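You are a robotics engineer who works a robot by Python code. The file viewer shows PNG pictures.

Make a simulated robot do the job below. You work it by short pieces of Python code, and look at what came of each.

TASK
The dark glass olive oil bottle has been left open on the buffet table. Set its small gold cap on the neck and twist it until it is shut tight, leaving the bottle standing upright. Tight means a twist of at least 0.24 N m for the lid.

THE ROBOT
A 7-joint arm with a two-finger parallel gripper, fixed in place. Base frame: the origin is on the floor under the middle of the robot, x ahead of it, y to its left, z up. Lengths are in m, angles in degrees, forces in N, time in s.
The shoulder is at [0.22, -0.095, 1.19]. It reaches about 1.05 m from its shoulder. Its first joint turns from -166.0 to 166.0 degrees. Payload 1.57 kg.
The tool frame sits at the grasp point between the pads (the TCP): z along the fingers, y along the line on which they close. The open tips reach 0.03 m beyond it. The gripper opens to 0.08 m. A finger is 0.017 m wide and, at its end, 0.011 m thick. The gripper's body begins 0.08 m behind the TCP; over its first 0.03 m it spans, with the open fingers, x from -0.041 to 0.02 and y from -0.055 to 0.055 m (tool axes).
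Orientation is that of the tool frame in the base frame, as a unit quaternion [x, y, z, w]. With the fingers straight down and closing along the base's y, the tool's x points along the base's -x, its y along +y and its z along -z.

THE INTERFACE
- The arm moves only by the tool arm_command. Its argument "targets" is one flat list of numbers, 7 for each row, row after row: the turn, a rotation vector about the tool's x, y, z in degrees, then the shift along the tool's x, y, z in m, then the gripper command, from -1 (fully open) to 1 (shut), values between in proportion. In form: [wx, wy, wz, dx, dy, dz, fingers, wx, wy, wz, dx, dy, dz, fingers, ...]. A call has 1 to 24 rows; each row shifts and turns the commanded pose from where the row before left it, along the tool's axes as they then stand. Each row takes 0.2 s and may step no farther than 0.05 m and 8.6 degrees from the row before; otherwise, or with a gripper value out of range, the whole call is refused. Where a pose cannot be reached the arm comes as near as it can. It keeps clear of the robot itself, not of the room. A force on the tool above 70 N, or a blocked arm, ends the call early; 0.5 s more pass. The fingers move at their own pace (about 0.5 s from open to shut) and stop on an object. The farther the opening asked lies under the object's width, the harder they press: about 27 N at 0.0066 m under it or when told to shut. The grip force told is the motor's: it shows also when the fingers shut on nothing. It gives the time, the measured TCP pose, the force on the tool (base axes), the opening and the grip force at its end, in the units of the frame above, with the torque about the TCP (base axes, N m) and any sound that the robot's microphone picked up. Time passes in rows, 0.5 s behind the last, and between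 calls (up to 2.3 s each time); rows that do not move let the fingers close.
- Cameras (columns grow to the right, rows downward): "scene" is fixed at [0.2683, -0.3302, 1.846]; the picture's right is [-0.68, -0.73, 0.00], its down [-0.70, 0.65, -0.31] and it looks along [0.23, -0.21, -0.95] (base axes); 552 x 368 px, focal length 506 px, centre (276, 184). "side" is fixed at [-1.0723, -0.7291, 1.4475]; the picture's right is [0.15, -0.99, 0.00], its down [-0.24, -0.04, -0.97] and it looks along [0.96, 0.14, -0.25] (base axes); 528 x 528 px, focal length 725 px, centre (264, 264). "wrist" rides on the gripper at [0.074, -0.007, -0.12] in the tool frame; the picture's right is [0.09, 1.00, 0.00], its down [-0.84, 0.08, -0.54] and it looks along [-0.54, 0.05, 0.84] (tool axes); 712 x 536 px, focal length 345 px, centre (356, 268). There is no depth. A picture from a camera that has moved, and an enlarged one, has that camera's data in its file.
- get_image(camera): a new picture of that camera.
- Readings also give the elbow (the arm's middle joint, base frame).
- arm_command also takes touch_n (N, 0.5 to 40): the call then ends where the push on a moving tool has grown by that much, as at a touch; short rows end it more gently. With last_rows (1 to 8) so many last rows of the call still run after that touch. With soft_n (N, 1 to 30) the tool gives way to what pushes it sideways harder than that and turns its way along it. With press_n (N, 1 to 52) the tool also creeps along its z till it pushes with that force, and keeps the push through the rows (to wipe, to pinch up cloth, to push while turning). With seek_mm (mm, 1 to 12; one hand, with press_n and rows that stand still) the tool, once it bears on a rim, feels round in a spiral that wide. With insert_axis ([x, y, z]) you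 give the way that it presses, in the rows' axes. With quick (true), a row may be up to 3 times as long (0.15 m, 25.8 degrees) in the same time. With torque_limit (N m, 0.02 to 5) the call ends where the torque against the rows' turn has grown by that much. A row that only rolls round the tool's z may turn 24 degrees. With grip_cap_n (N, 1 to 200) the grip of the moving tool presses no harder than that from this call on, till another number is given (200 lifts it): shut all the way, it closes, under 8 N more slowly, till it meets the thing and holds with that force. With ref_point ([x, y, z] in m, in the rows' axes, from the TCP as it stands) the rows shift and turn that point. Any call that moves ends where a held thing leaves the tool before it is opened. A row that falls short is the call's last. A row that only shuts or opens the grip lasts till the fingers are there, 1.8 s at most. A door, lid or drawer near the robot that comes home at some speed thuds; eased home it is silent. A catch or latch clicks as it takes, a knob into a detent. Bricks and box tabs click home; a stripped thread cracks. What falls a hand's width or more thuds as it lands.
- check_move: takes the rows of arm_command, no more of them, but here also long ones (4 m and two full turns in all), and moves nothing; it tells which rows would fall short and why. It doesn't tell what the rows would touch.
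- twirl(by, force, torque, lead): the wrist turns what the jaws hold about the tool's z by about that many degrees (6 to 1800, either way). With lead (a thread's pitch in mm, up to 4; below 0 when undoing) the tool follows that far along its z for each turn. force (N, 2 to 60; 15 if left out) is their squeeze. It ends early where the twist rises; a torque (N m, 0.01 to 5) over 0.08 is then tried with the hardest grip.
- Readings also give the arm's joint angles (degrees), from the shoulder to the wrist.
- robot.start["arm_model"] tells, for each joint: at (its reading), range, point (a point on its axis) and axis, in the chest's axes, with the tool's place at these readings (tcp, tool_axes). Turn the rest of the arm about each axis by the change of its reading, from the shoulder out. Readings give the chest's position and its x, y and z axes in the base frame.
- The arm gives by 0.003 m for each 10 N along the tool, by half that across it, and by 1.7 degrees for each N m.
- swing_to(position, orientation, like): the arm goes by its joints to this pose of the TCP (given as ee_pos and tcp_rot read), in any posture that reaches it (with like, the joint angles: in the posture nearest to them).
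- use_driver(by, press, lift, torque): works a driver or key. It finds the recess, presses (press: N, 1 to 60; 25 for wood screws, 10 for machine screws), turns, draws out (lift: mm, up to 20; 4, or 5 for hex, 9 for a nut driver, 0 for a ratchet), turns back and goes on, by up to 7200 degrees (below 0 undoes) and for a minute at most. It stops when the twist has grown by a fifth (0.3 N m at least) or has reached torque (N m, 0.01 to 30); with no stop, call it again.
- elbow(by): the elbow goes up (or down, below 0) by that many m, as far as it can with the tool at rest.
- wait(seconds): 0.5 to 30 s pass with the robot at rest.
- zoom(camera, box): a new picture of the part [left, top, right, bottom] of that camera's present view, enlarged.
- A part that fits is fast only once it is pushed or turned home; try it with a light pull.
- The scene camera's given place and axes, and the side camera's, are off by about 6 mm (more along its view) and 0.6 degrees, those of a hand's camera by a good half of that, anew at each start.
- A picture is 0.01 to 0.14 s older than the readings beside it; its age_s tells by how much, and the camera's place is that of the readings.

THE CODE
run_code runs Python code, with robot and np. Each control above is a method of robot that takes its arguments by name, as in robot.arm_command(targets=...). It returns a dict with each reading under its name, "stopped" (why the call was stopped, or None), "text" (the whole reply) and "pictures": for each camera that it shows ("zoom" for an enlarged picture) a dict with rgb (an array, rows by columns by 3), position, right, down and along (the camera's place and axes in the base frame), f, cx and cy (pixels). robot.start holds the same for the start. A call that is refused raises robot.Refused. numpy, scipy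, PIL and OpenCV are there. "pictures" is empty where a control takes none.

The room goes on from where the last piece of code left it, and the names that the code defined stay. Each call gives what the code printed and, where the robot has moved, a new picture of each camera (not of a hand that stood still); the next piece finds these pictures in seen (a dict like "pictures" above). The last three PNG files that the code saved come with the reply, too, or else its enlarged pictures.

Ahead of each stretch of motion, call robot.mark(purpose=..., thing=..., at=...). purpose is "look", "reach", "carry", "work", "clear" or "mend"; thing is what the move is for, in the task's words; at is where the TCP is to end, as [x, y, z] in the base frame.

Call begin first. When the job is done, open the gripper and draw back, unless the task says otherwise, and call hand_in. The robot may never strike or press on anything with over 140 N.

Request:
begin()

```text
The code runs in /workdir/runs/start0.
time: 0.0
ee_pos: [0.5152, -0.176, 1.1917]
tcp_rot: [0.0, 1.0, 0.0, -0.001]
contact_force: [0.0, 0.4, 0.3]
wrist_torque: [0.03, 0.02, 0.03]
width: 0.0798
grasp_force: 0.0
joint angles: [14.1, -8.1, -1.1, 136.7, -16.3, 60.0, -31.2]
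elbow: [0.1988, -0.0929, 1.625]
chest position: [0.2215, -0.0003, 1.1898]
chest axes: [[1.0, 0.0002, -0.0007], [-0.0002, 1.0, 0.0007], [0.0007, -0.0007, 1.0]]
at 0 s; pictures: scene, wrist, side
```

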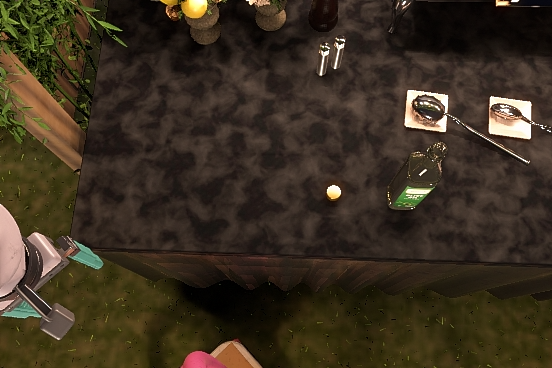

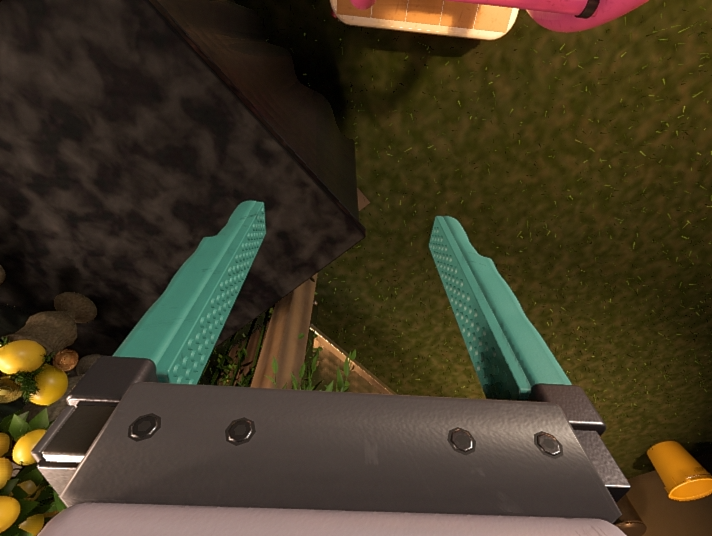

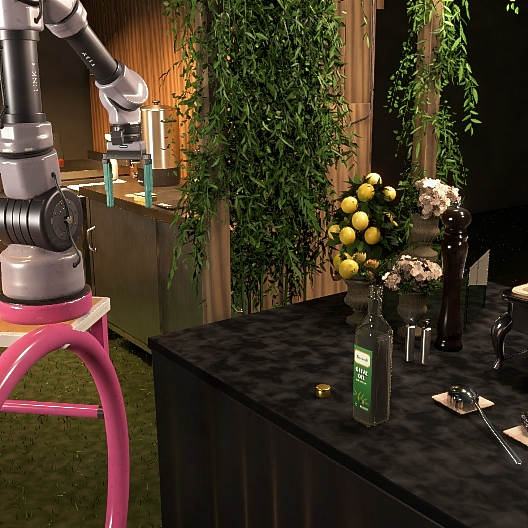

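```python
import json
print({k:(v if k not in('pictures',) else list(v.keys())) for k,v in robot.start.items()})
from PIL import Image
for c,p in robot.start['pictures'].items():
    print(c,{k:v for k,v in p.items() if k!='rgb'})
Z={}
def zoom(cam,box,name):
    r=robot.zoom(camera=cam,box=box)
    p=r['pictures']['zoom']; Z[name]=p
    Image.fromarray(p['rgb']).save(name+'.png')
    print(name,p['rgb'].shape,{k:v for k,v in p.items() if k!='rgb'})
    return p
zoom('scene',[310,168,358,216],'sc_cap')
zoom('scene',[375,130,465,220],'sc_bot')
zoom('side',[290,275,450,435],'sd_all')
```

```text
{'stopped': None, 'text': 'time: 0.0\nee_pos: [0.5152, -0.176, 1.1917]\ntcp_rot: [0.0, 1.0, 0.0, -0.001]\ncontact_force: [0.0, 0.4, 0.3]\nwrist_torque: [0.03, 0.02, 0.03]\nwidth: 0.0798\ngrasp_force: 0.0\njoint angles: [14.1, -8.1, -1.1, 136.7, -16.3, 60.0, -31.2]\nelbow: [0.1988, -0.0929, 1.625]\nchest position: [0.2215, -0.0003, 1.1898]\nchest axes: [[1.0, 0.0002, -0.0007], [-0.0002, 1.0, 0.0007], [0.0007, -0.0007, 1.0]]', 'time': 0.0, 'ee_pos': [0.5152, -0.176, 1.1917], 'tcp_rot': [0.0, 1.0, 0.0, -0.001], 'contact_force': [0.0, 0.4, 0.3], 'wrist_torque': [0.03, 0.02, 0.03], 'width': 0.0798, 'grasp_force': 0.0, 'joint angles': [14.1, -8.1, -1.1, 136.7, -16.3, 60.0, -31.2], 'elbow': [0.1988, -0.0929, 1.625], 'chest position': [0.2215, -0.0003, 1.1898], 'chest axes': [[1.0, 0.0002, -0.0007], [-0.0002, 1.0, 0.0007], [0.0007, -0.0007, 1.0]], 'pictures': ['scene', 'wrist', 'side'], 'arm_model': {'at': [14.11, -8.05, -1.13, 136.71, -16.32, 60.03, -31.23], 'range': [[-164.0, 164.0], [-84.0, 118.0], [-147.0, 147.0], [2.0, 147.0], [-164.0, 164.0], [-164.0, 164.0], [-172.0, 172.0]], 'point': [[-0.0008, -0.0943, -0.1493], [-0.0009, -0.0942, 0.0007], [-0.0187, -0.0897, 0.1298], [-0.0215, -0.0897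, 0.4367], [0.096, -0.1215, 0.3914], [0.2937, -0.1749, 0.2279], [0.2937, -0.175, 0.1579]], 'axis': [[0.0007, -0.0007, -1.0], [0.2437, 0.9698, -0.0005], [-0.1366, 0.0348, 0.99], [0.2626, 0.9649, 0.0023], [0.7544, -0.2038, -0.624], [0.4491, 0.7402, -0.5004], [0.0008, -0.0007, -1.0]], 'slides': [False, False, False, False, False, False, False], 'tcp': [0.2938, -0.1751, 0.0029], 'tool_axes': [[-1.0, -0.0003, -0.0008], [-0.0002, 1.0, -0.0007], [0.0008, -0.0007, -1.0]]}}
scene {'position': array([ 0.2683, -0.3302,  1.846 ]), 'right': array([-0.6791, -0.734 ,  0.    ]), 'down': array([-0.6977,  0.6456, -0.3105]), 'along': array([ 0.2279, -0.2109, -0.9506]), 'f': 505.5, 'cx': 276.0, 'cy': 184.0, 'age_s': 0.054}
wrist {'position': array([ 0.4435, -0.1841,  1.3116]), 'right': array([-9.210e-02,  9.957e-01,  4.000e-04]), 'down': array([0.8375, 0.0772, 0.5411]), 'along': array([ 0.5387,  0.0502, -0.841 ]), 'f': 345.3, 'cx': 356.0, 'cy': 268.0, 'age_s': 0.02}
side {'position': array([-1.0723, -0.7291,  1.4475]), 'right': array([ 0.1495, -0.9888,  0.    ]), 'down': array([-0.2428, -0.0367, -0.9694]), 'along': array([ 0.9585,  0.1449, -0.2456]), 'f': 725.3, 'cx': 264.0, 'cy': 264.0, 'age_s': 0.057}
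sc_cap (368, 552, 3) {'position': array([ 0.2683, -0.3302,  1.846 ]), 'right': array([-0.6791, -0.734 ,  0.    ]), 'down': array([-0.6977,  0.6456, -0.3105]), 'along': array([ 0.2279, -0.2109, -0.9506]), 'f': 3875.8, 'cx': -168.7, 'cy': 122.7, 'age_s': 0.054}
sc_bot (368, 552, 3) {'position': array([ 0.2683, -0.3302,  1.846 ]), 'right': array([-0.6791, -0.734 ,  0.    ]), 'down': array([-0.6977,  0.6456, -0.3105]), 'along': array([ 0.2279, -0.2109, -0.9506]), 'f': 2067.1, 'cx': -312.8, 'cy': 220.8, 'age_s': 0.054}
sd_all (528, 528, 3) {'position': array([-1.0723, -0.7291,  1.4475]), 'right': array([ 0.1495, -0.9888,  0.    ]), 'down': array([-0.2428, -0.0367, -0.9694]), 'along': array([ 0.9585,  0.1449, -0.2456]), 'f': 2393.6, 'cx': -85.8, 'cy': -36.3, 'age_s': 0.057}
at 0 s; pictures: sc_cap.png, sc_bot.png, sd_all.png
```

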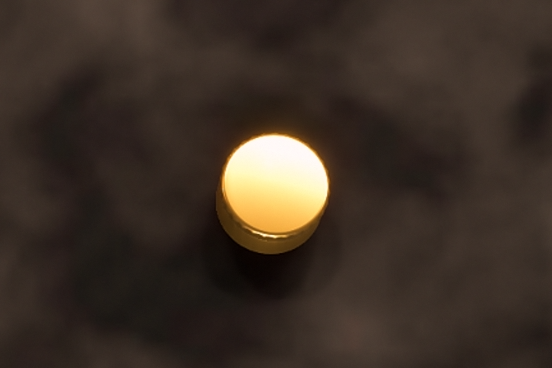

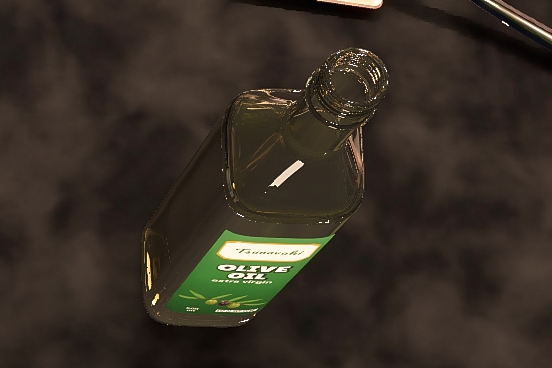

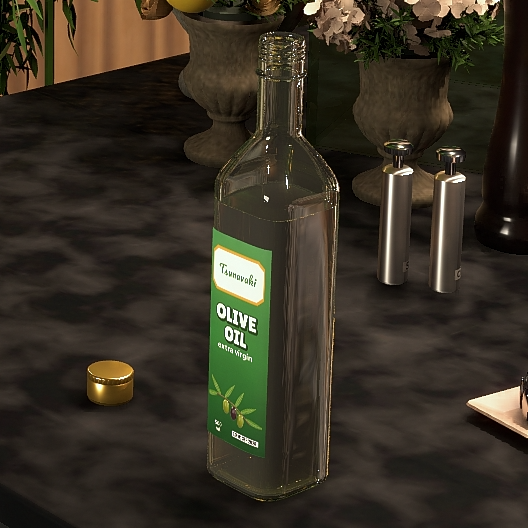

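```python
zoom('side',[303,370,343,410],'sd_cap')
zoom('side',[352,276,400,324],'sd_neck')
zoom('scene',[415,135,460,165],'sc_neck')
```

```text
sd_cap (528, 528, 3) {'position': array([-1.0723, -0.7291,  1.4475]), 'right': array([ 0.1495, -0.9888,  0.    ]), 'down': array([-0.2428, -0.0367, -0.9694]), 'along': array([ 0.9585,  0.1449, -0.2456]), 'f': 9574.4, 'cx': -514.8, 'cy': -1399.2, 'age_s': 0.057}
sd_neck (528, 528, 3) {'position': array([-1.0723, -0.7291,  1.4475]), 'right': array([ 0.1495, -0.9888,  0.    ]), 'down': array([-0.2428, -0.0367, -0.9694]), 'along': array([ 0.9585,  0.1449, -0.2456]), 'f': 7978.7, 'cx': -968.0, 'cy': -132.0, 'age_s': 0.057}
sc_neck (368, 552, 3) {'position': array([ 0.2683, -0.3302,  1.846 ]), 'right': array([-0.6791, -0.734 ,  0.    ]), 'down': array([-0.6977,  0.6456, -0.3105]), 'along': array([ 0.2279, -0.2109, -0.9506]), 'f': 6201.2, 'cx': -1705.1, 'cy': 601.1, 'age_s': 0.054}
at 0 s; pictures: sd_cap.png, sd_neck.png, sc_neck.png
```

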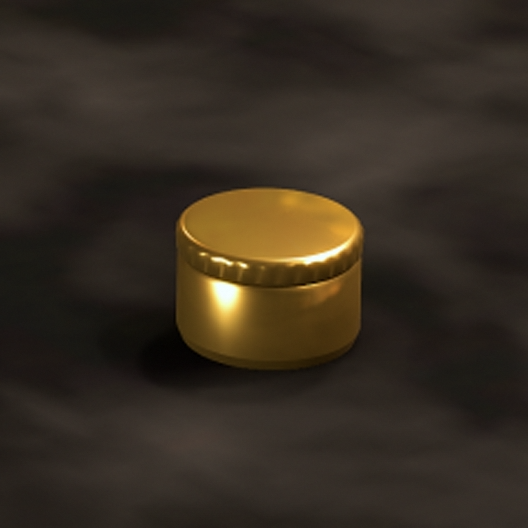

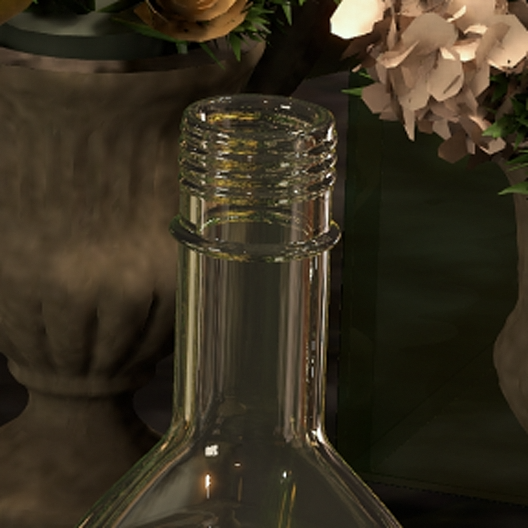

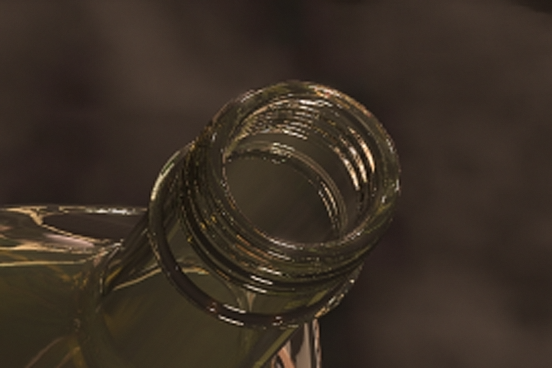

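```python
from scipy.spatial.transform import Rotation as Ro
def ray(p,u,v):
    d=np.array(p['along'])+np.array(p['right'])*(u-p['cx'])/p['f']+np.array(p['down'])*(v-p['cy'])/p['f']
    return np.array(p['position']),d/np.linalg.norm(d)
def proj(p,X):
    d=np.array(X)-np.array(p['position']); z=d@p['along']
    return np.stack([p['cx']+p['f']*(d@p['right'])/z,p['cy']+p['f']*(d@p['down'])/z],-1)
def tri(rays):
    A=np.zeros((3,3));b=np.zeros(3)
    for o,d in rays:
        M=np.eye(3)-np.outer(d,d);A+=M;b+=M@o
    X=np.linalg.solve(A,b)
    return X,[np.linalg.norm(np.cross(X-o,d)) for o,d in rays]
def onz(p,u,v,z):
    o,d=ray(p,u,v);return o+d*(z-o[2])/d[2]
np.set_printoptions(precision=4,suppress=True)
cap,e=tri([ray(Z['sc_cap'],276,184),ray(Z['sd_cap'],270,226)]);print(cap,e)
neck,e=tri([ray(Z['sc_neck'],303,169),ray(Z['sd_neck'],258,120)]);print(neck,e)
print('cap dia',188/9574.4*((cap-Z['sd_cap']['position'])@Z['sd_cap']['along']), 107/3875.8*((cap-Z['sc_cap']['position'])@Z['sc_cap']['along']))
print('neck dia',158/7978.7*((neck-Z['sd_cap']['position'])@Z['sd_cap']['along']))
for h in (0.018,0.02,0.022): print(proj(Z['sd_cap'],cap-[0,0,h]))
zoom('side',[90,140,170,220],'sd_grip')
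zoom('scene',[0,225,120,345],'sc_grip')
print(proj(Z['sd_grip'],[[0.5152,-0.176+0.04,1.1617],[0.5152,-0.176-0.04,1.1617]]))
print(proj(Z['sc_grip'],[[0.5152,-0.176+0.04,1.1617],[0.5152,-0.176-0.04,1.1617]]))
```

```text
[ 0.4208 -0.6406  0.7904] [np.float64(0.004276353775636943), np.float64(0.004276353775636834)]
[ 0.3157 -0.7448  1.0561] [np.float64(0.0045613256508767065), np.float64(0.004561325650876632)]
cap dia 0.031522125557923455 0.030470172473983863
neck dia 0.028204623382808904
[292.2629 317.9479]
[292.0167 328.9519]
[291.7706 339.9492]
sd_grip (528, 528, 3) {'position': array([-1.0723, -0.7291,  1.4475]), 'right': array([ 0.1495, -0.9888,  0.    ]), 'down': array([-0.2428, -0.0367, -0.9694]), 'along': array([ 0.9585,  0.1449, -0.2456]), 'f': 4787.2, 'cx': 1148.4, 'cy': 818.4, 'age_s': 0.057}
sc_grip (368, 552, 3) {'position': array([ 0.2683, -0.3302,  1.846 ]), 'right': array([-0.6791, -0.734 ,  0.    ]), 'down': array([-0.6977,  0.6456, -0.3105]), 'along': array([ 0.2279, -0.2109, -0.9506]), 'f': 1550.3, 'cx': 846.4, 'cy': -125.7, 'age_s': 0.054}
[[152.2237 447.0167]
 [372.5742 452.8686]]
[[124.085  259.8649]
 [275.2842 133.0482]]
at 0 s; pictures: sd_grip.png, sc_grip.png
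```

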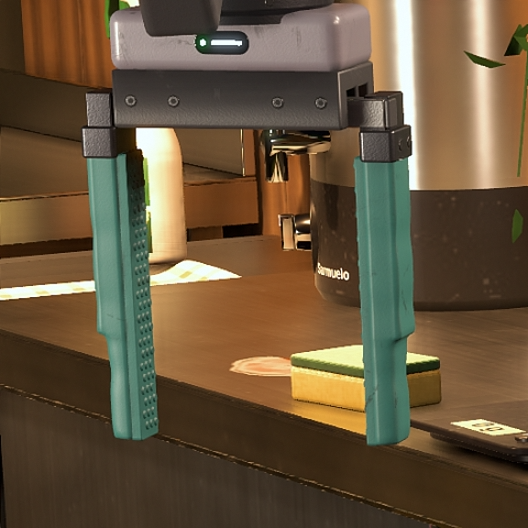

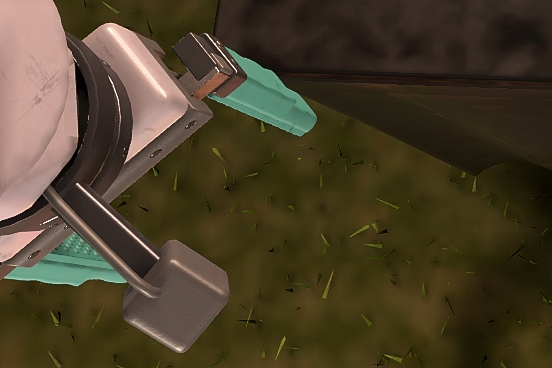

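```python
S=dict(robot.start)
def pose(r=None):
    r=r or S
    return np.array(r['ee_pos']),Ro.from_quat(r['tcp_rot'])
def Rdown(az): # az: azimuth of tool x
    a=np.radians(az);x=np.array([np.cos(a),np.sin(a),0]);z=np.array([0,0,-1.])
    return Ro.from_matrix(np.c_[x,np.cross(z,x),z])
def rows_from(path,start=None):
    p,R=start or pose();out=[]
    for q,Q,g in path:
        w=(R.inv()*Q).as_rotvec(degrees=True);d=R.inv().apply(np.array(q)-p)
        out+= [*map(float,w),*map(float,d),float(g)];p,R=np.array(q),Q
    return out
def ease(n):
    v=np.minimum(np.minimum(np.arange(1,n+1),np.arange(n,0,-1))/2.5,1);return np.cumsum(v)/v.sum()
def line(q,Q,g,n,start=None):
    p,R=start or pose();w=(R.inv()*Q).as_rotvec()
    return [(p+(np.array(q)-p)*s,R*Ro.from_rotvec(w*s),g) for s in ease(n)]
def cmd(rows,**k):
    global S
    S=robot.arm_command(targets=rows,**k);print(S['text']);return S
sc=robot.start['pictures']['scene']
for n,(u,v) in dict(lemon=(205,35),flower=(270,20),mill=(323,18),salt=(321,72),dish=(426,110),bottle=(402,195)).items(): print(n,onz(sc,u,v,0.767))
rows=rows_from(line([0.424,-0.637,0.875],Rdown(180),-0.5,16))
print(robot.check_move(targets=rows)['text'])
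```

```text
lemon [ 0.9326 -0.7046  0.767 ]
flower [ 0.8553 -0.8528  0.767 ]
mill [ 0.7691 -0.9547  0.767 ]
salt [ 0.6623 -0.8432  0.767 ]
dish [ 0.4215 -0.9539  0.767 ]
bottle [ 0.3173 -0.7583  0.767 ]
every row is in reach
at 0 s; pictures: scene, wrist, side
```

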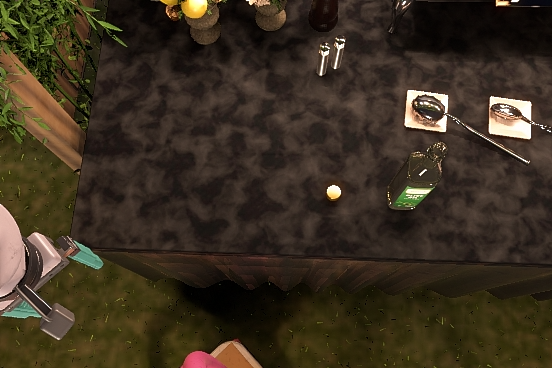

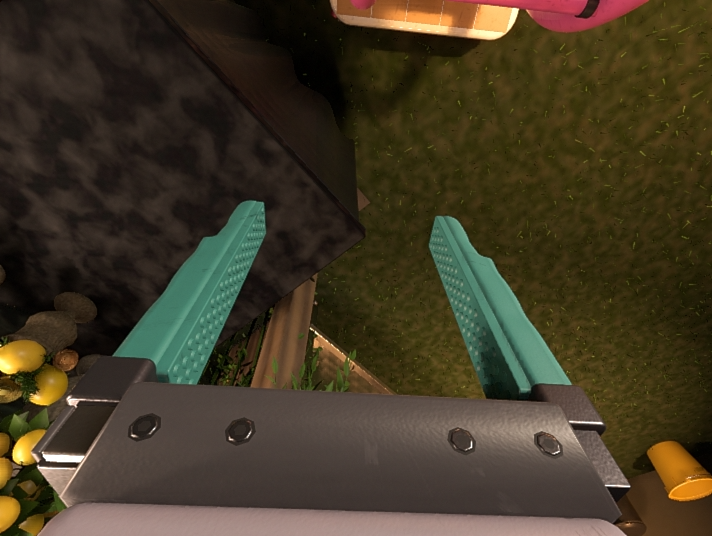

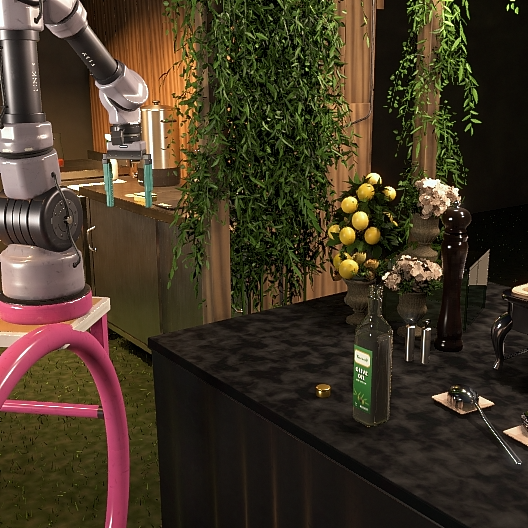

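```python
import cv2
def overlay(p,pts,name,lines=(),scale=1):
    im=p['rgb'].copy()
    for X in pts:
        u,v=proj(p,X);cv2.drawMarker(im,(int(round(u)),int(round(v))),(255,0,0),cv2.MARKER_CROSS,9,1)
    for L in lines:
        uv=proj(p,L)
        for a in uv: cv2.circle(im,(int(round(a[0]*16)),int(round(a[1]*16))),14,(0,255,255),-1,cv2.LINE_AA,4)
    Image.fromarray(im).save(name+'.png')
p0,R0=pose()
for nm,box,s in (('wL',[215,185,295,245],-1),('wR',[405,200,485,260],1)):
    p=zoom('wrist',box,nm)
    pts=[p0+R0.apply([x,s*y,0.03]) for x in(-0.0085,0.0085) for y in (0.0399,0.0509)]
    print(proj(p,pts))
    overlay(p,pts,nm)
```

```text
wL (536, 712, 3) {'position': array([ 0.4435, -0.1841,  1.3116]), 'right': array([-0.0921,  0.9957,  0.0004]), 'down': array([0.8375, 0.0772, 0.5411]), 'along': array([ 0.5387,  0.0502, -0.841 ]), 'f': 3073.5, 'cx': 1254.9, 'cy': 739.7, 'age_s': 0.02}
[[538.0328 437.9916]
 [334.2125 421.3753]
 [526.8428 144.7226]
 [311.1265 126.1142]]
wR (536, 712, 3) {'position': array([ 0.4435, -0.1841,  1.3116]), 'right': array([-0.0921,  0.9957,  0.0004]), 'down': array([0.8375, 0.0772, 0.5411]), 'along': array([ 0.5387,  0.0502, -0.841 ]), 'f': 3073.5, 'cx': -436.1, 'cy': 606.2, 'age_s': 0.02}
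[[286.394  421.8338]
 [479.5507 437.5807]
 [356.8627 142.4303]
 [560.665  160.0109]]
at 0 s; pictures: wL.png, wR.png
```

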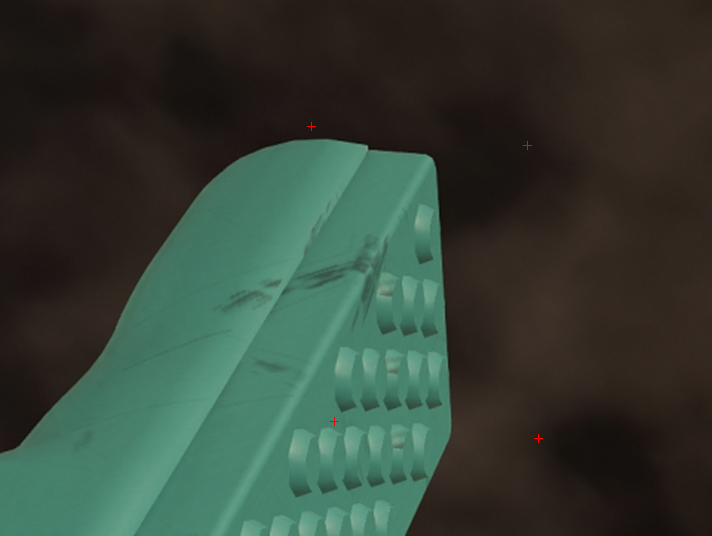

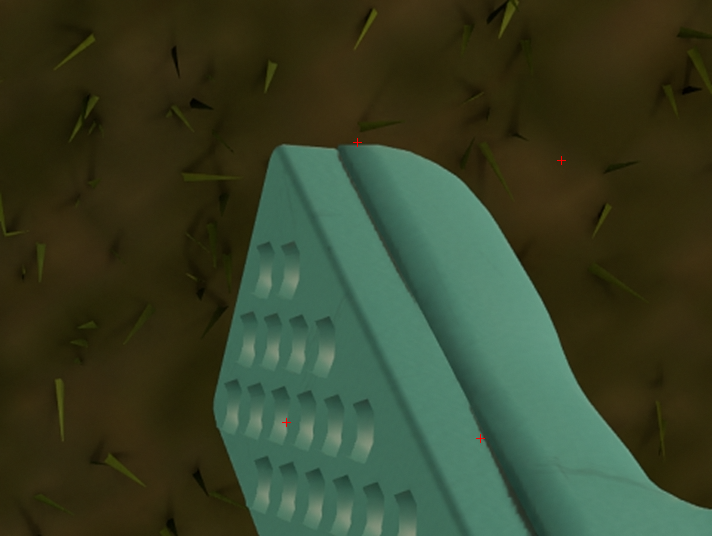

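```python
P={k:(p0,R0) for k in Z}
_z=zoom
def zoom(cam,box,name):
    r=robot.zoom(camera=cam,box=[int(b) for b in box]);p=r['pictures']['zoom'];Z[name]=p;P[name]=pose()
    Image.fromarray(p['rgb']).save(name+'.png');return p
robot.mark(purpose='reach',thing='gold cap',at=[0.424,-0.637,0.802])
cmd(rows);
```

```text
time: 4.3
ee_pos: [0.4243, -0.6373, 0.8746]
tcp_rot: [0.0, 1.0, 0.001, -0.002]
contact_force: [-0.1, 0.0, 0.3]
wrist_torque: [0.04, -0.01, 0.02]
width: 0.0599
grasp_force: 0.0
joint angles: [64.2, 52.1, -7.0, 101.1, 3.9, 31.8, -87.4]
elbow: [0.3745, -0.4274, 1.4203]
joints allow a turn about the tool's z of: [330.0, -130.0]
chest position: [0.2215, -0.0015, 1.1899]
chest axes: [[1.0, -0.0001, -0.0008], [0.0001, 1.0, 0.0018], [0.0008, -0.0018, 1.0]]
at 4 s; pictures: scene, wrist, side
```

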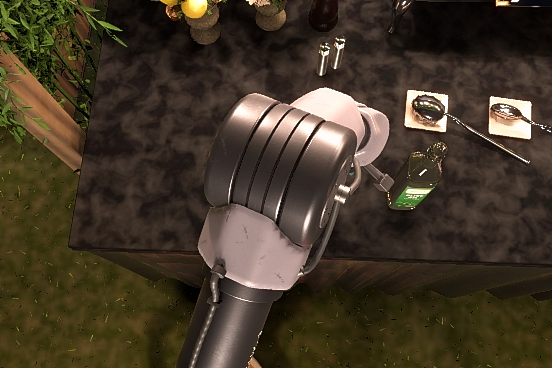

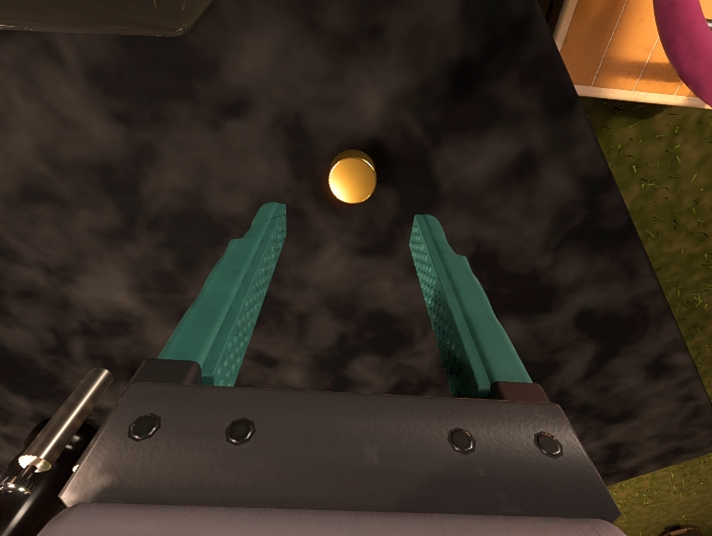

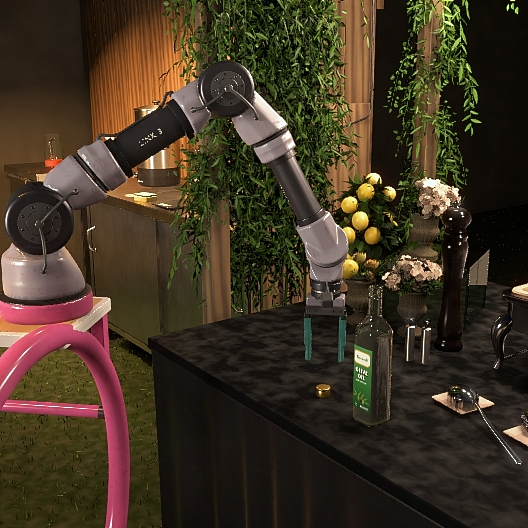

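```python
zoom('wrist',[272,135,432,255],'w1')
zoom('wrist',[305,142,401,214],'w1cap')
zoom('side',[290,335,360,405],'s1')
p1,R1=pose()
for nm in('w1','s1'):
    print(proj(Z[nm],[p1+R1.apply([x,s*0.03,0.03]) for s in(-1,1) for x in(-0.0085,0.0085)]))
```

```text
[[ 91.2274 460.4076]
 [ 90.047  316.2815]
 [629.2417 503.9516]
 [658.4195 364.9604]]
[[364.2434 206.2424]
 [361.2341 227.9192]
 [159.3968 194.3592]
 [154.305  215.7963]]
at 4 s; pictures: w1.png, w1cap.png, s1.png
```

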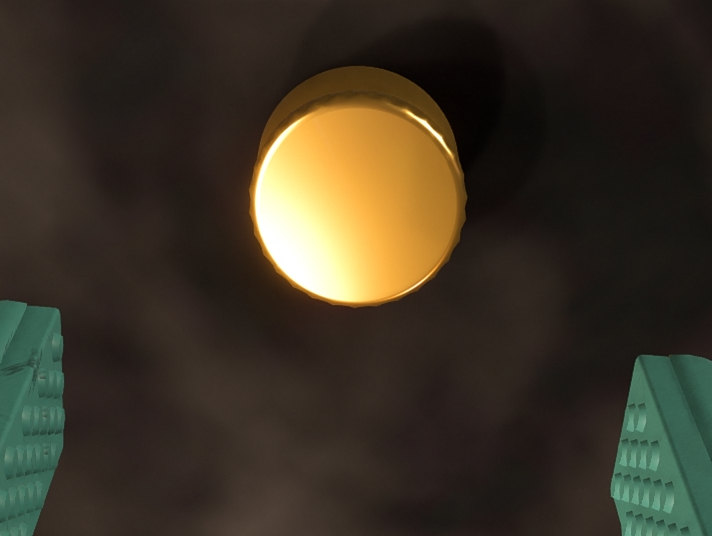

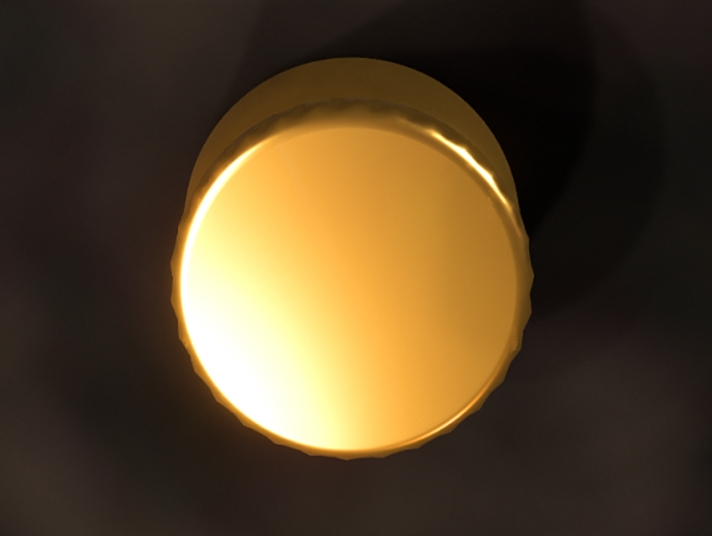

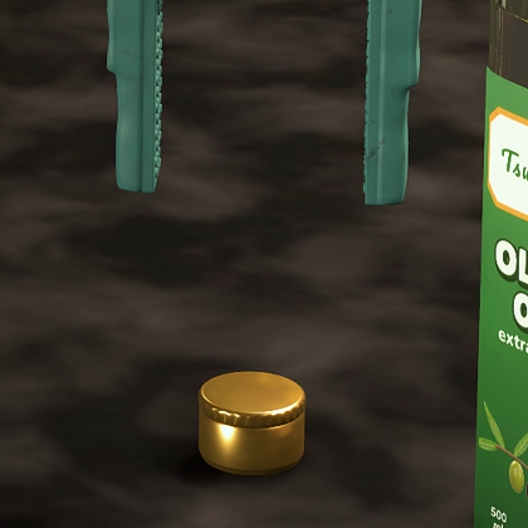

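```python
from scipy.optimize import least_squares
def camof(nm):
    p=Z[nm]
    if abs(p['position'][2]-1.846)<1e-3: return 0
    if abs(p['position'][0]+1.0723)<1e-3: return 1
    return 2
def corr(nm,x):
    p=dict(Z[nm]);c=x[6*camof(nm):6*camof(nm)+6]
    M=np.c_[p['right'],p['down'],p['along']]
    p['position']=np.array(p['position'])+M@c[:3]
    M=M@Ro.from_rotvec(c[3:]).as_matrix()
    p['right'],p['down'],p['along']=M.T
    return p
# finger corners: (pic, width, sx, sy, u, v)
FO=[('wL',.0798,1,-1,434,154),('wL',.0798,-1,-1,451,432),('wR',.0798,1,1,277,143),('wR',.0798,-1,1,213,415),
('w1',.0599,1,-1,60,308),('w1',.0599,-1,-1,63,447),('w1',.0599,1,1,638,354),('w1',.0599,-1,1,611,490),
('s1',.0599,1,1,154,192),('s1',.0599,1,-1,366,204),('sd_grip',.0798,1,1,141,439),('sd_grip',.0798,1,-1,367,444)]
PO=[('sc_cap',0,276,184),('sd_cap',0,270,226),('w1cap',0,349,290),('sc_neck',1,303,169),('sd_neck',1,258,120)]
def res(x):
    r=[]
    for c,s in enumerate((1,1,.55)):
        r+=list(x[6*c:6*c+3]/(np.array([.004,.004,.007])*s))+list(x[6*c+3:6*c+6]/(np.radians(.4)*s))
    dl,hx,zt=x[18:21];r+=[(dl-.0005)/.0005,(hx-.008)/.0005,(zt-.03)/.0007]
    for nm,w,sx,sy,u,v in FO:
        p,R=P[nm];X=p+R.apply([sx*hx,sy*(w/2+dl),zt]);c=corr(nm,x)
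        sg=c['f']*(0.0002 if camof(nm)==2 else 0.0007)/np.linalg.norm(X-c['position'])
        r+=list((proj(c,X)-[u,v])/sg)
    p,R=P['sc_grip'];r+=list((proj(corr('sc_grip',x),p+R.apply([0,-.0509,zt]))-[311,128])/3)
    for nm,i,u,v in PO:
        X=x[21+3*i:24+3*i];c=corr(nm,x);sg=c['f']*0.0005/np.linalg.norm(X-c['position'])
        r+=list((proj(c,X)-[u,v])/sg)
    return np.array(r)
x0=np.r_[np.zeros(18),.0005,.008,.03,cap,neck]
sol=least_squares(res,x0,x_scale=1e-3);X=sol.x
sd=np.sqrt(np.diag(np.linalg.inv(sol.jac.T@sol.jac)))
print(X[:18].reshape(3,6),X[18:21],X[21:],sd[21:],sol.fun.round(1))
c=corr('w1cap',X);print('dia',358/c['f']*((X[21:24]-[0,0,.002]-c['position'])@c['along']))
c=corr('sd_cap',X)
for h in (.018,.02,.022):
    t=np.linspace(0,6.28,100);print(h,proj(c,X[21:24]+np.c_[.0153*np.cos(t),.0153*np.sin(t),-h+0*t])[:,1].max())
```

```text
[[-0.0028 -0.0039  0.0059 -0.0086 -0.0045  0.0191]
 [ 0.0001  0.0007 -0.0025 -0.0032 -0.      0.0046]
 [ 0.0027  0.0005 -0.0018 -0.0021  0.0043  0.0036]] [0.0008 0.0083 0.03  ] [ 0.4234 -0.6355  0.78    0.3159 -0.7412  1.0472] [0.0007 0.0004 0.0012 0.0017 0.0007 0.0011] [-0.7 -1.   0.8 -1.2 -0.6  2.7  0.   0.2 -0.4 -0.5 -0.   0.7  1.2  0.2
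 -0.5 -0.5  1.1  0.9  0.6  0.6  0.1  4.6 -4.   4.2 -2.7  5.  -2.5  5.1
 -3.4 -4.3  2.9 -4.4  3.1 -5.1  3.8 -5.1  2.9  0.2  0.3  0.   0.   0.2
 -0.1 -0.3 -0.1 -0.2 -1.5  0.   0.4 -0.1 -0.  -0.4  0.2 -0.   0.   0.
 -0. ]
dia 0.0312343155447718
0.018 363.1347192001442
0.02 374.14740681234343
0.022 385.15327008091776
at 4 s; pictures: none, as the robot has not moved
```

```python
for nm in('wL','w1','w1cap'):
    p,R=P[nm];c=Z[nm]
    print(nm,R.inv().apply(c['position']-p),[R.inv().apply(c[k]) for k in('right','down','along')])
c=seen['wrist'];print(c['position'],Z['w1']['position'])
r=robot.get_image(camera='wrist');print(r.keys(),r['text'])
```

```text
wL [ 0.0719 -0.0081 -0.1198] [array([ 0.0921,  0.9957, -0.0002]), array([-0.8364,  0.0772, -0.5428]), array([-0.5404,  0.0502,  0.8399])]
w1 [ 0.0737 -0.0065 -0.12  ] [array([ 0.0922,  0.9957, -0.0006]), array([-0.8361,  0.077 , -0.5432]), array([-0.5408,  0.0505,  0.8395])]
w1cap [ 0.0737 -0.0065 -0.12  ] [array([ 0.0922,  0.9957, -0.0006]), array([-0.8361,  0.077 , -0.5432]), array([-0.5408,  0.0505,  0.8395])]
[ 0.3511 -0.644   0.9949] [ 0.3511 -0.644   0.9949]
dict_keys(['stopped', 'text', 'taken', 'pictures']) taken
at 4 s; pictures: none, as the robot has not moved
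```

```python
pp,RR=P['w1'];MW=np.c_[tuple(RR.inv().apply(Z['w1'][k]) for k in('right','down','along'))];MW=Ro.from_matrix(MW).as_matrix()
CW=np.array([.074,-.007,-.12])
POSES=[p0,p1]
def pidx(nm): return int(np.argmin([np.linalg.norm(P[nm][0]-q) for q in POSES]))
def tp(nm,x):
    i=pidx(nm);return P[nm][0]+x[30+3*i:33+3*i],P[nm][1]
def corr(nm,x):
    p=dict(Z[nm]);k=camof(nm);c=x[6*k:6*k+6]
    M=np.c_[p['right'],p['down'],p['along']];o=np.array(p['position'])
    if k==2:
        q,R=tp(nm,x);M=R.as_matrix()@MW;o=q+R.apply(CW)
    p['position']=o+M@c[:3];M=M@Ro.from_rotvec(c[3:]).as_matrix()
    p['right'],p['down'],p['along']=M.T
    return p
EXTRA=[]
def res(x):
    r=[]
    for c,s in enumerate((1,1,.55)):
        r+=list(x[6*c:6*c+3]/(np.array([.005,.005,.008])*s))+list(x[6*c+3:6*c+6]/(np.radians(.5)*s))
    dl,hx,zt=x[18:21];r+=[(dl-.0005)/.0005,(hx-.008)/.0005,(zt-.03)/.0007]
    r+=list((x[27:30]-[0,0,.014])/.02)+list(x[30:]/.0008)
    for nm,w,sx,sy,u,v in FO:
        p,R=tp(nm,x);X=p+R.apply([sx*hx,sy*(w/2+dl),zt]);c=corr(nm,x)
        sg=c['f']*(0.0002 if camof(nm)==2 else 0.0005)/np.linalg.norm(X-c['position'])
        r+=list((proj(c,X)-[u,v])/sg)
    p,R=tp('sc_grip',x);r+=list((proj(corr('sc_grip',x),p+R.apply([0,-.0509,zt]))-[311,128])/5)
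    for nm,i,u,v in PO:
        X=x[21+3*i:24+3*i];c=corr(nm,x)
        if i==2: p,R=tp(nm,x);X=p+R.apply(X)
        sg=c['f']*0.0004/np.linalg.norm(X-c['position'])
        r+=list((proj(c,X)-[u,v])/sg)
    for f in EXTRA: r+=list(f(x))
    return np.array(r)
def solve():
    global X
    x0=np.r_[np.zeros(18),.0005,.008,.03,cap,neck,0,0,.014,np.zeros(3*len(POSES))]
    sol=least_squares(res,x0,x_scale=1e-3);X=sol.x
    sd=np.sqrt(np.diag(np.linalg.inv(sol.jac.T@sol.jac)))
    print(X[:18].reshape(3,6),X[18:21],'\npts',X[21:30].reshape(-1,3),sd[21:30],'\nposes',X[30:].reshape(-1,3),sol.fun.round(1))
solve()
print('cap rel. tool (base axes)',X[21:24]-tp('w1',X)[0])
```

```text
[[-0.0029 -0.002   0.0062 -0.0064 -0.0046  0.016 ]
 [-0.0004  0.0004 -0.003  -0.0032  0.0003  0.0031]
 [ 0.0027  0.0015 -0.0007 -0.0012  0.002   0.0038]] [0.0008 0.0083 0.03  ] 
pts [[ 0.4244 -0.6362  0.7799]
 [ 0.3168 -0.7414  1.0475]
 [ 0.      0.      0.014 ]] [0.001  0.0008 0.0013 0.002  0.001  0.0013 0.02   0.02   0.02  ] 
poses [[-0.0003  0.0001 -0.0002]
 [ 0.0002 -0.0001  0.0003]] [-0.6 -0.4  0.8 -0.7 -0.5  1.8 -0.1  0.1 -0.4 -0.4  0.   0.4  1.   0.5
 -0.2 -0.2  0.4  0.8  0.5  0.5  0.   0.   0.   0.  -0.4  0.2 -0.3  0.3
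 -0.2  0.3  0.2 -0.5 -0.   0.5 -0.3  0.6 -0.  -0.5 -0.2 -0.5 -0.2  0.
  0.1  0.5  0.2 -0.2 -0.2  0.2 -0.6 -0.   0.4 -0.2 -0.5  0.1 -0.2 -1.2
  0.   0.1  0.5  0.   0.5  0.1 -0.1  0.1  0.1 -0. ]
cap rel. tool (base axes) [-0.0001  0.0012 -0.095 ]
at 4 s; pictures: none, as the robot has not moved
```

```python
g=[0.4242,-0.6362,0.795]
robot.mark(purpose='reach',thing='gold cap',at=g)
path=line(g,Rdown(180),-0.2,6)+[(g,Rdown(180),1)]
cmd(rows_from(path));
zoom('wrist',[272,170,432,290],'w2');zoom('side',[298,362,348,412],'s2');
```

```text
time: 7.0
ee_pos: [0.4264, -0.6358, 0.7963]
tcp_rot: [0.0, 1.0, 0.0, 0.0]
contact_force: [1.1, 1.8, 1.8]
wrist_torque: [0.02, -0.04, -0.02]
width: 0.0315
grasp_force: 26.8
joint angles: [65.5, 60.8, -5.0, 97.9, 5.8, 25.1, -85.7]
elbow: [0.384, -0.4606, 1.3673]
joints allow a turn about the tool's z of: [320.0, -140.0]
chest position: [0.2215, -0.0015, 1.1899]
chest axes: [[1.0, 0.0, -0.0008], [0.0, 1.0, 0.0018], [0.0008, -0.0018, 1.0]]
at 7 s; pictures: scene, wrist, side, w2.png, s2.png
```

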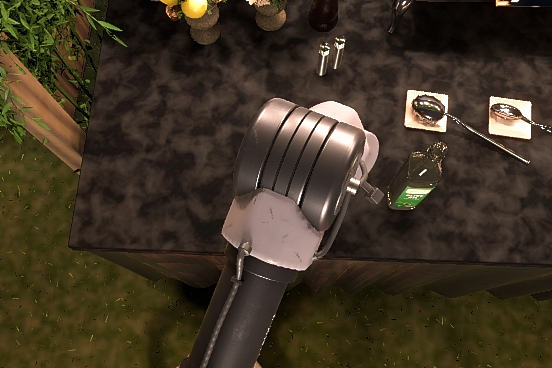

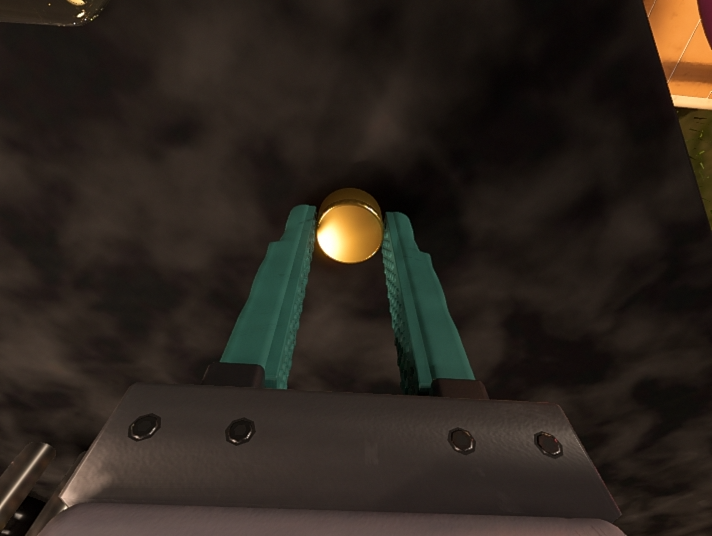

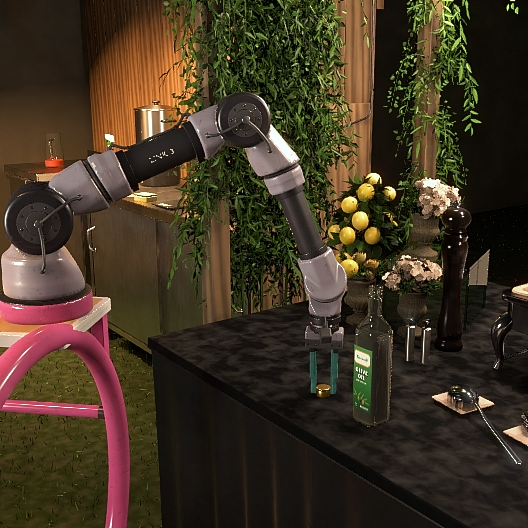

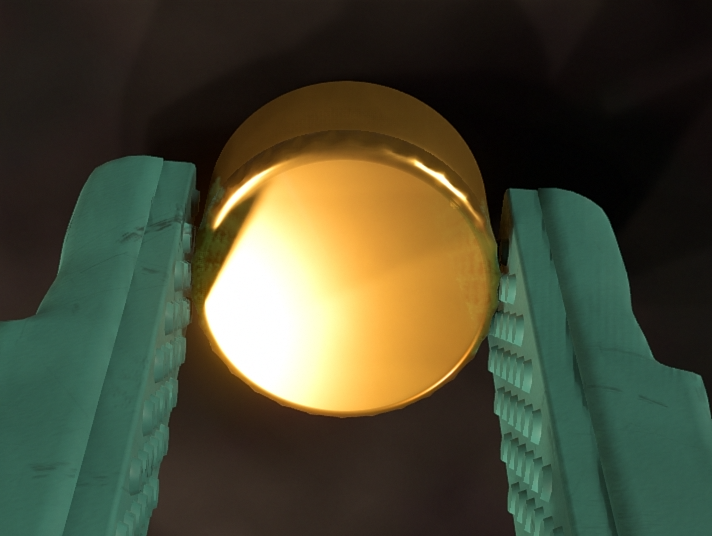

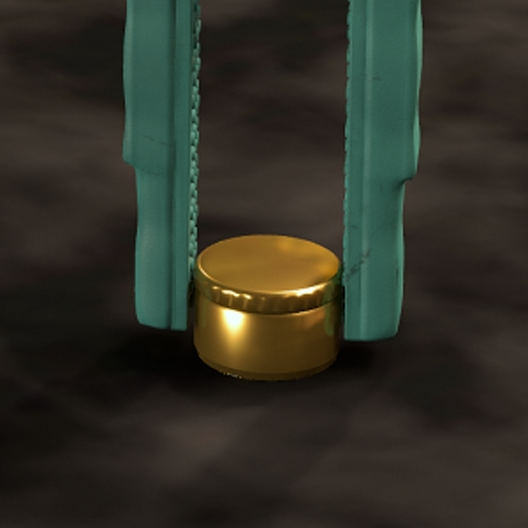

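```python
AM=robot.start['arm_model']
def fk(q,r=None):
    r=r or S
    p=np.array(AM['tcp']);R=Ro.from_matrix(np.array(AM['tool_axes']).T)
    for i in range(6,-1,-1):
        a=np.array(AM['axis'][i]);Q=Ro.from_rotvec(a/np.linalg.norm(a)*np.radians(q[i]-AM['at'][i]));o=np.array(AM['point'][i])
        p=o+Q.apply(p-o);R=Q*R
    C=Ro.from_matrix(np.array(r['chest axes']).T)
    return np.array(r['chest position'])+C.apply(p),C*R
print(fk([64.2, 52.1, -7.0, 101.1, 3.9, 31.8, -87.4])[0],fk(S['joint angles'])[0])
def camtcp(c):
    R=Ro.from_matrix(np.c_[c['right'],c['down'],c['along']]@MW.T);return c['position']-R.apply(CW)
print([camtcp(Z[n]) for n in('wL','w1','w2')])
p2,R2=pose();POSES.append(p2)
FO+=[('s2',.0315,1,1,186,330),('s2',.0315,1,-1,345,339),('w2',.0315,1,-1,195,163),('w2',.0315,1,1,506,188)]
PO+=[('w2',2,346,286),('s2',2,269,263),('w2',0,346,286)]
solve()
# carry
hov=np.array([X[24],X[25],X[26]+0.035+0.012])
from scipy.interpolate import splprep,splev
def bez(ctrl,n):
    from math import comb
    ctrl=np.array(ctrl);k=len(ctrl)-1;t=np.linspace(0,1,500)
    B=sum(comb(k,i)*(t**i*(1-t)**(k-i))[:,None]*ctrl[i] for i in range(k+1))
    s=np.r_[0,np.cumsum(np.linalg.norm(np.diff(B,axis=0),axis=1))];s/=s[-1]
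    return np.array([[np.interp(e,s,B[:,j]) for j in range(3)] for e in ease(n)])
pc=tp('w2',X)[0]
pts=bez([pc,pc+[0,0,.2],pc+[0,0,.36],hov+[0,0,.09],hov],18);print(pts)
```

```text
[ 0.4244 -0.6368  0.8766] [ 0.4261 -0.6354  0.7985]
[array([ 0.5172, -0.1772,  1.1914]), array([ 0.4246, -0.6368,  0.8746]), array([ 0.4267, -0.6366,  0.7955])]
[[-0.0028 -0.0023  0.0062 -0.0067 -0.005   0.0158]
 [-0.0005  0.0003 -0.0034 -0.0034  0.0003  0.0034]
 [ 0.0027  0.0015 -0.0009 -0.0015  0.0022  0.004 ]] [0.0008 0.0083 0.03  ] 
pts [[ 0.4245 -0.636   0.7795]
 [ 0.3169 -0.7414  1.0473]
 [ 0.0022  0.      0.0164]] [0.0007 0.0006 0.0011 0.0019 0.0008 0.0012 0.0007 0.0003 0.001 ] 
poses [[-0.0003  0.0002 -0.0003]
 [ 0.0003 -0.      0.    ]
 [-0.     -0.0001  0.0003]] [-0.6 -0.5  0.8 -0.8 -0.6  1.8 -0.1  0.1 -0.4 -0.4  0.   0.4  1.   0.5
 -0.2 -0.3  0.5  0.8  0.6  0.5  0.1  0.1  0.   0.1 -0.4  0.2 -0.3  0.3
 -0.1  0.1 -0.  -0.2  0.3  0.2 -0.4 -0.   0.6 -0.4  0.6 -0.1 -0.6 -0.3
 -0.4 -0.2  0.1  0.1  0.5  0.2 -0.2 -0.3  0.1 -0.6 -0.1  0.4 -0.2 -0.4
  0.   0.6  0.1 -0.2  0.2  0.1 -0.2  0.3  0.1 -0.1 -1.2  0.   0.1  0.3
 -0.   0.6  0.2 -0.   0.1  0.1 -0.  -0.   0.  -0.  -0.  -0.4 -0.1]
[[ 0.4264 -0.6359  0.8077]
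 [ 0.4264 -0.636   0.83  ]
 [ 0.4262 -0.6361  0.8578]
 [ 0.4258 -0.6365  0.8856]
 [ 0.425  -0.6373  0.9135]
 [ 0.4236 -0.6386  0.9412]
 [ 0.4215 -0.6406  0.9689]
 [ 0.4185 -0.6435  0.9964]
 [ 0.4143 -0.6476  1.0237]
 [ 0.4086 -0.6531  1.0503]
 [ 0.4009 -0.6605  1.076 ]
 [ 0.3907 -0.6703  1.1   ]
 [ 0.3774 -0.6831  1.1207]
 [ 0.3605 -0.6994  1.1355]
 [ 0.3409 -0.7183  1.1391]
 [ 0.3239 -0.7346  1.1256]
 [ 0.3176 -0.7407  1.1053]
 [ 0.3169 -0.7414  1.0943]]
at 7 s; pictures: none, as the robot has not moved
```

```python
capT=X[27:30].copy();neckX=X[24:27].copy()
Rh=Rdown(240)
hov=neckX+[0,0,0.028]-Rh.apply(capT+[0,0,.019])
pts=bez([pc,pc+[0,0,.2],pc+[0,0,.36],hov+[0,0,.06],hov],18)
az=180+60*np.r_[np.zeros(5),ease(12),1]
rows=rows_from([(q,Rdown(a),1) for q,a in zip(pts,az)])
t=robot.check_move(targets=rows)['text'];print(t,hov)
assert 'every row' in t
robot.mark(purpose='carry',thing='gold cap',at=[float(v) for v in hov-[0,0,.034]])
cmd(rows);
zoom('wrist',[262,105,442,240],'w3');zoom('side',[345,250,405,310],'s3');zoom('scene',[410,120,470,170],'c3');
```

```text
every row is in reach [ 0.318  -0.7395  1.1106]
time: 11.0
ee_pos: [0.3148, -0.7385, 1.1103]
tcp_rot: [-0.501, 0.866, -0.001, 0.002]
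contact_force: [-0.9, 0.3, -0.4]
wrist_torque: [0.0, -0.01, 0.01]
width: 0.0318
grasp_force: 27.0
joint angles: [84.1, 37.9, 3.6, 84.3, -20.9, 67.6, -158.4]
elbow: [0.2551, -0.394, 1.5102]
joints allow a turn about the tool's z of: [360.0, -30.0]
chest position: [0.2214, -0.0016, 1.1899]
chest axes: [[1.0, -0.0001, -0.0007], [0.0001, 1.0, 0.0019], [0.0007, -0.0019, 1.0]]
at 11 s; pictures: scene, wrist, side, w3.png, s3.png, c3.png
```

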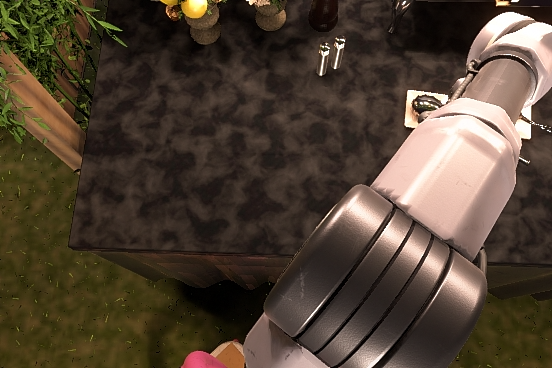

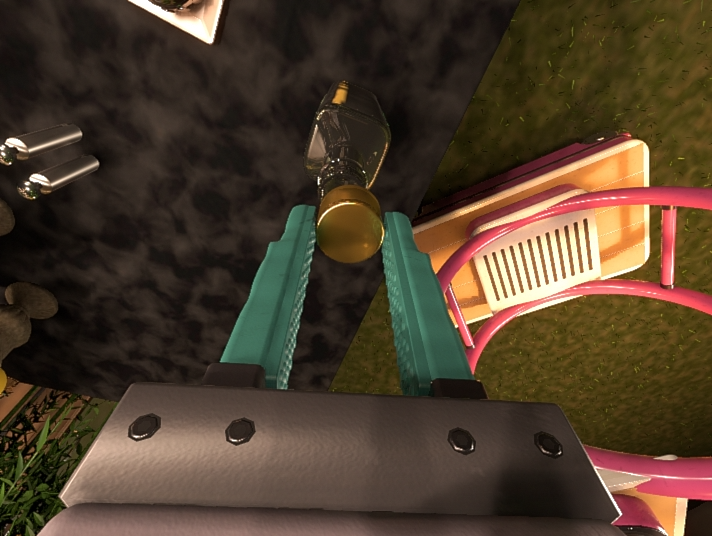

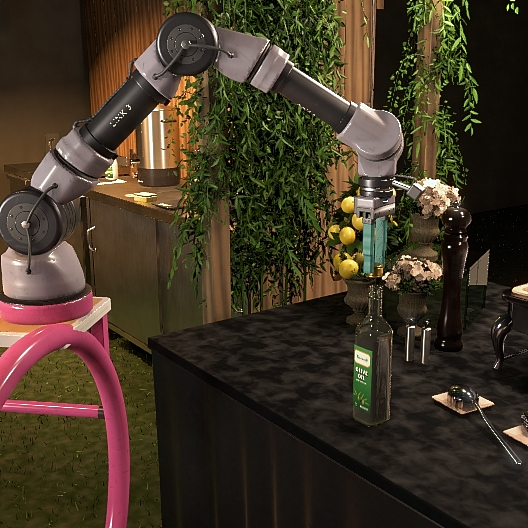

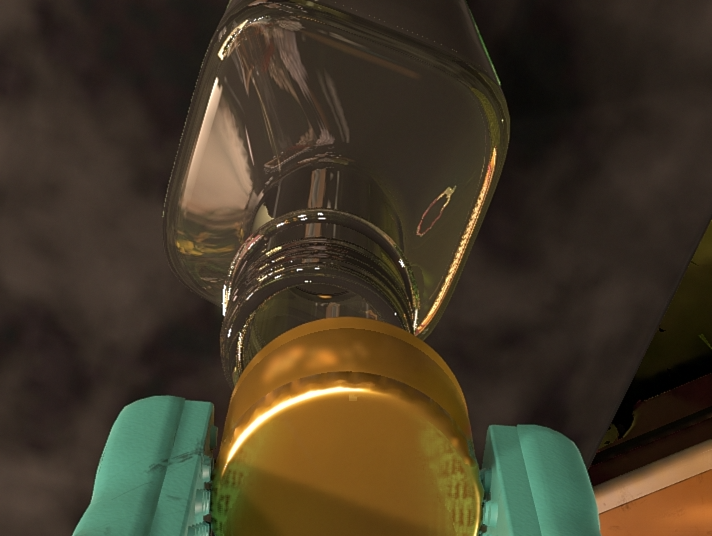

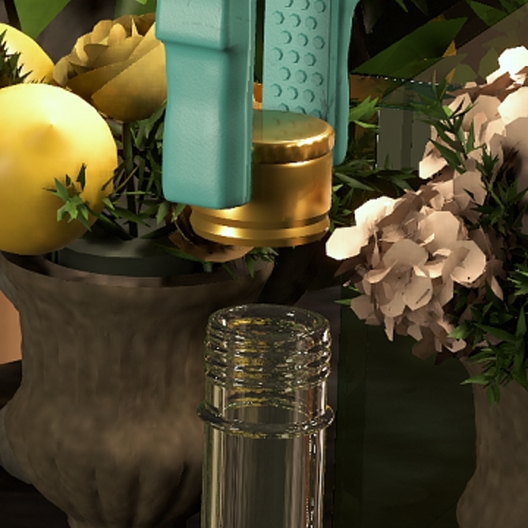

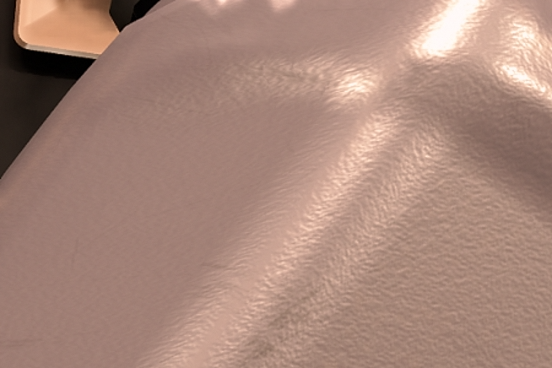

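```python
zoom('wrist',[272,170,432,290],'w3b');zoom('wrist',[294,146,390,218],'w3c');zoom('side',[355,255,395,295],'s3b')
for n in('w3b','w3c'):
    Image.fromarray((255*(Z[n]['rgb']/255.)**0.65).astype('uint8')).save(n+'.png')
print(fk(S['joint angles']),camtcp(Z['w3']),pose()[1].as_matrix(),fk(S['joint angles'])[1].as_matrix())
```

```text
(array([ 0.314 , -0.7367,  1.1122]), Rotation.from_matrix(array([[-0.5016, -0.8651,  0.0041],
                            [-0.8651,  0.5016, -0.0032],
                            [ 0.0007, -0.0052, -1.    ]]))) [ 0.3161 -0.7381  1.1106] [[-0.4985 -0.8669  0.0045]
 [-0.8669  0.4985  0.0003]
 [-0.0025 -0.0037 -1.    ]] [[-0.5016 -0.8651  0.0041]
 [-0.8651  0.5016 -0.0032]
 [ 0.0007 -0.0052 -1.    ]]
at 11 s; pictures: s3b.png, w3b.png, w3c.png
```

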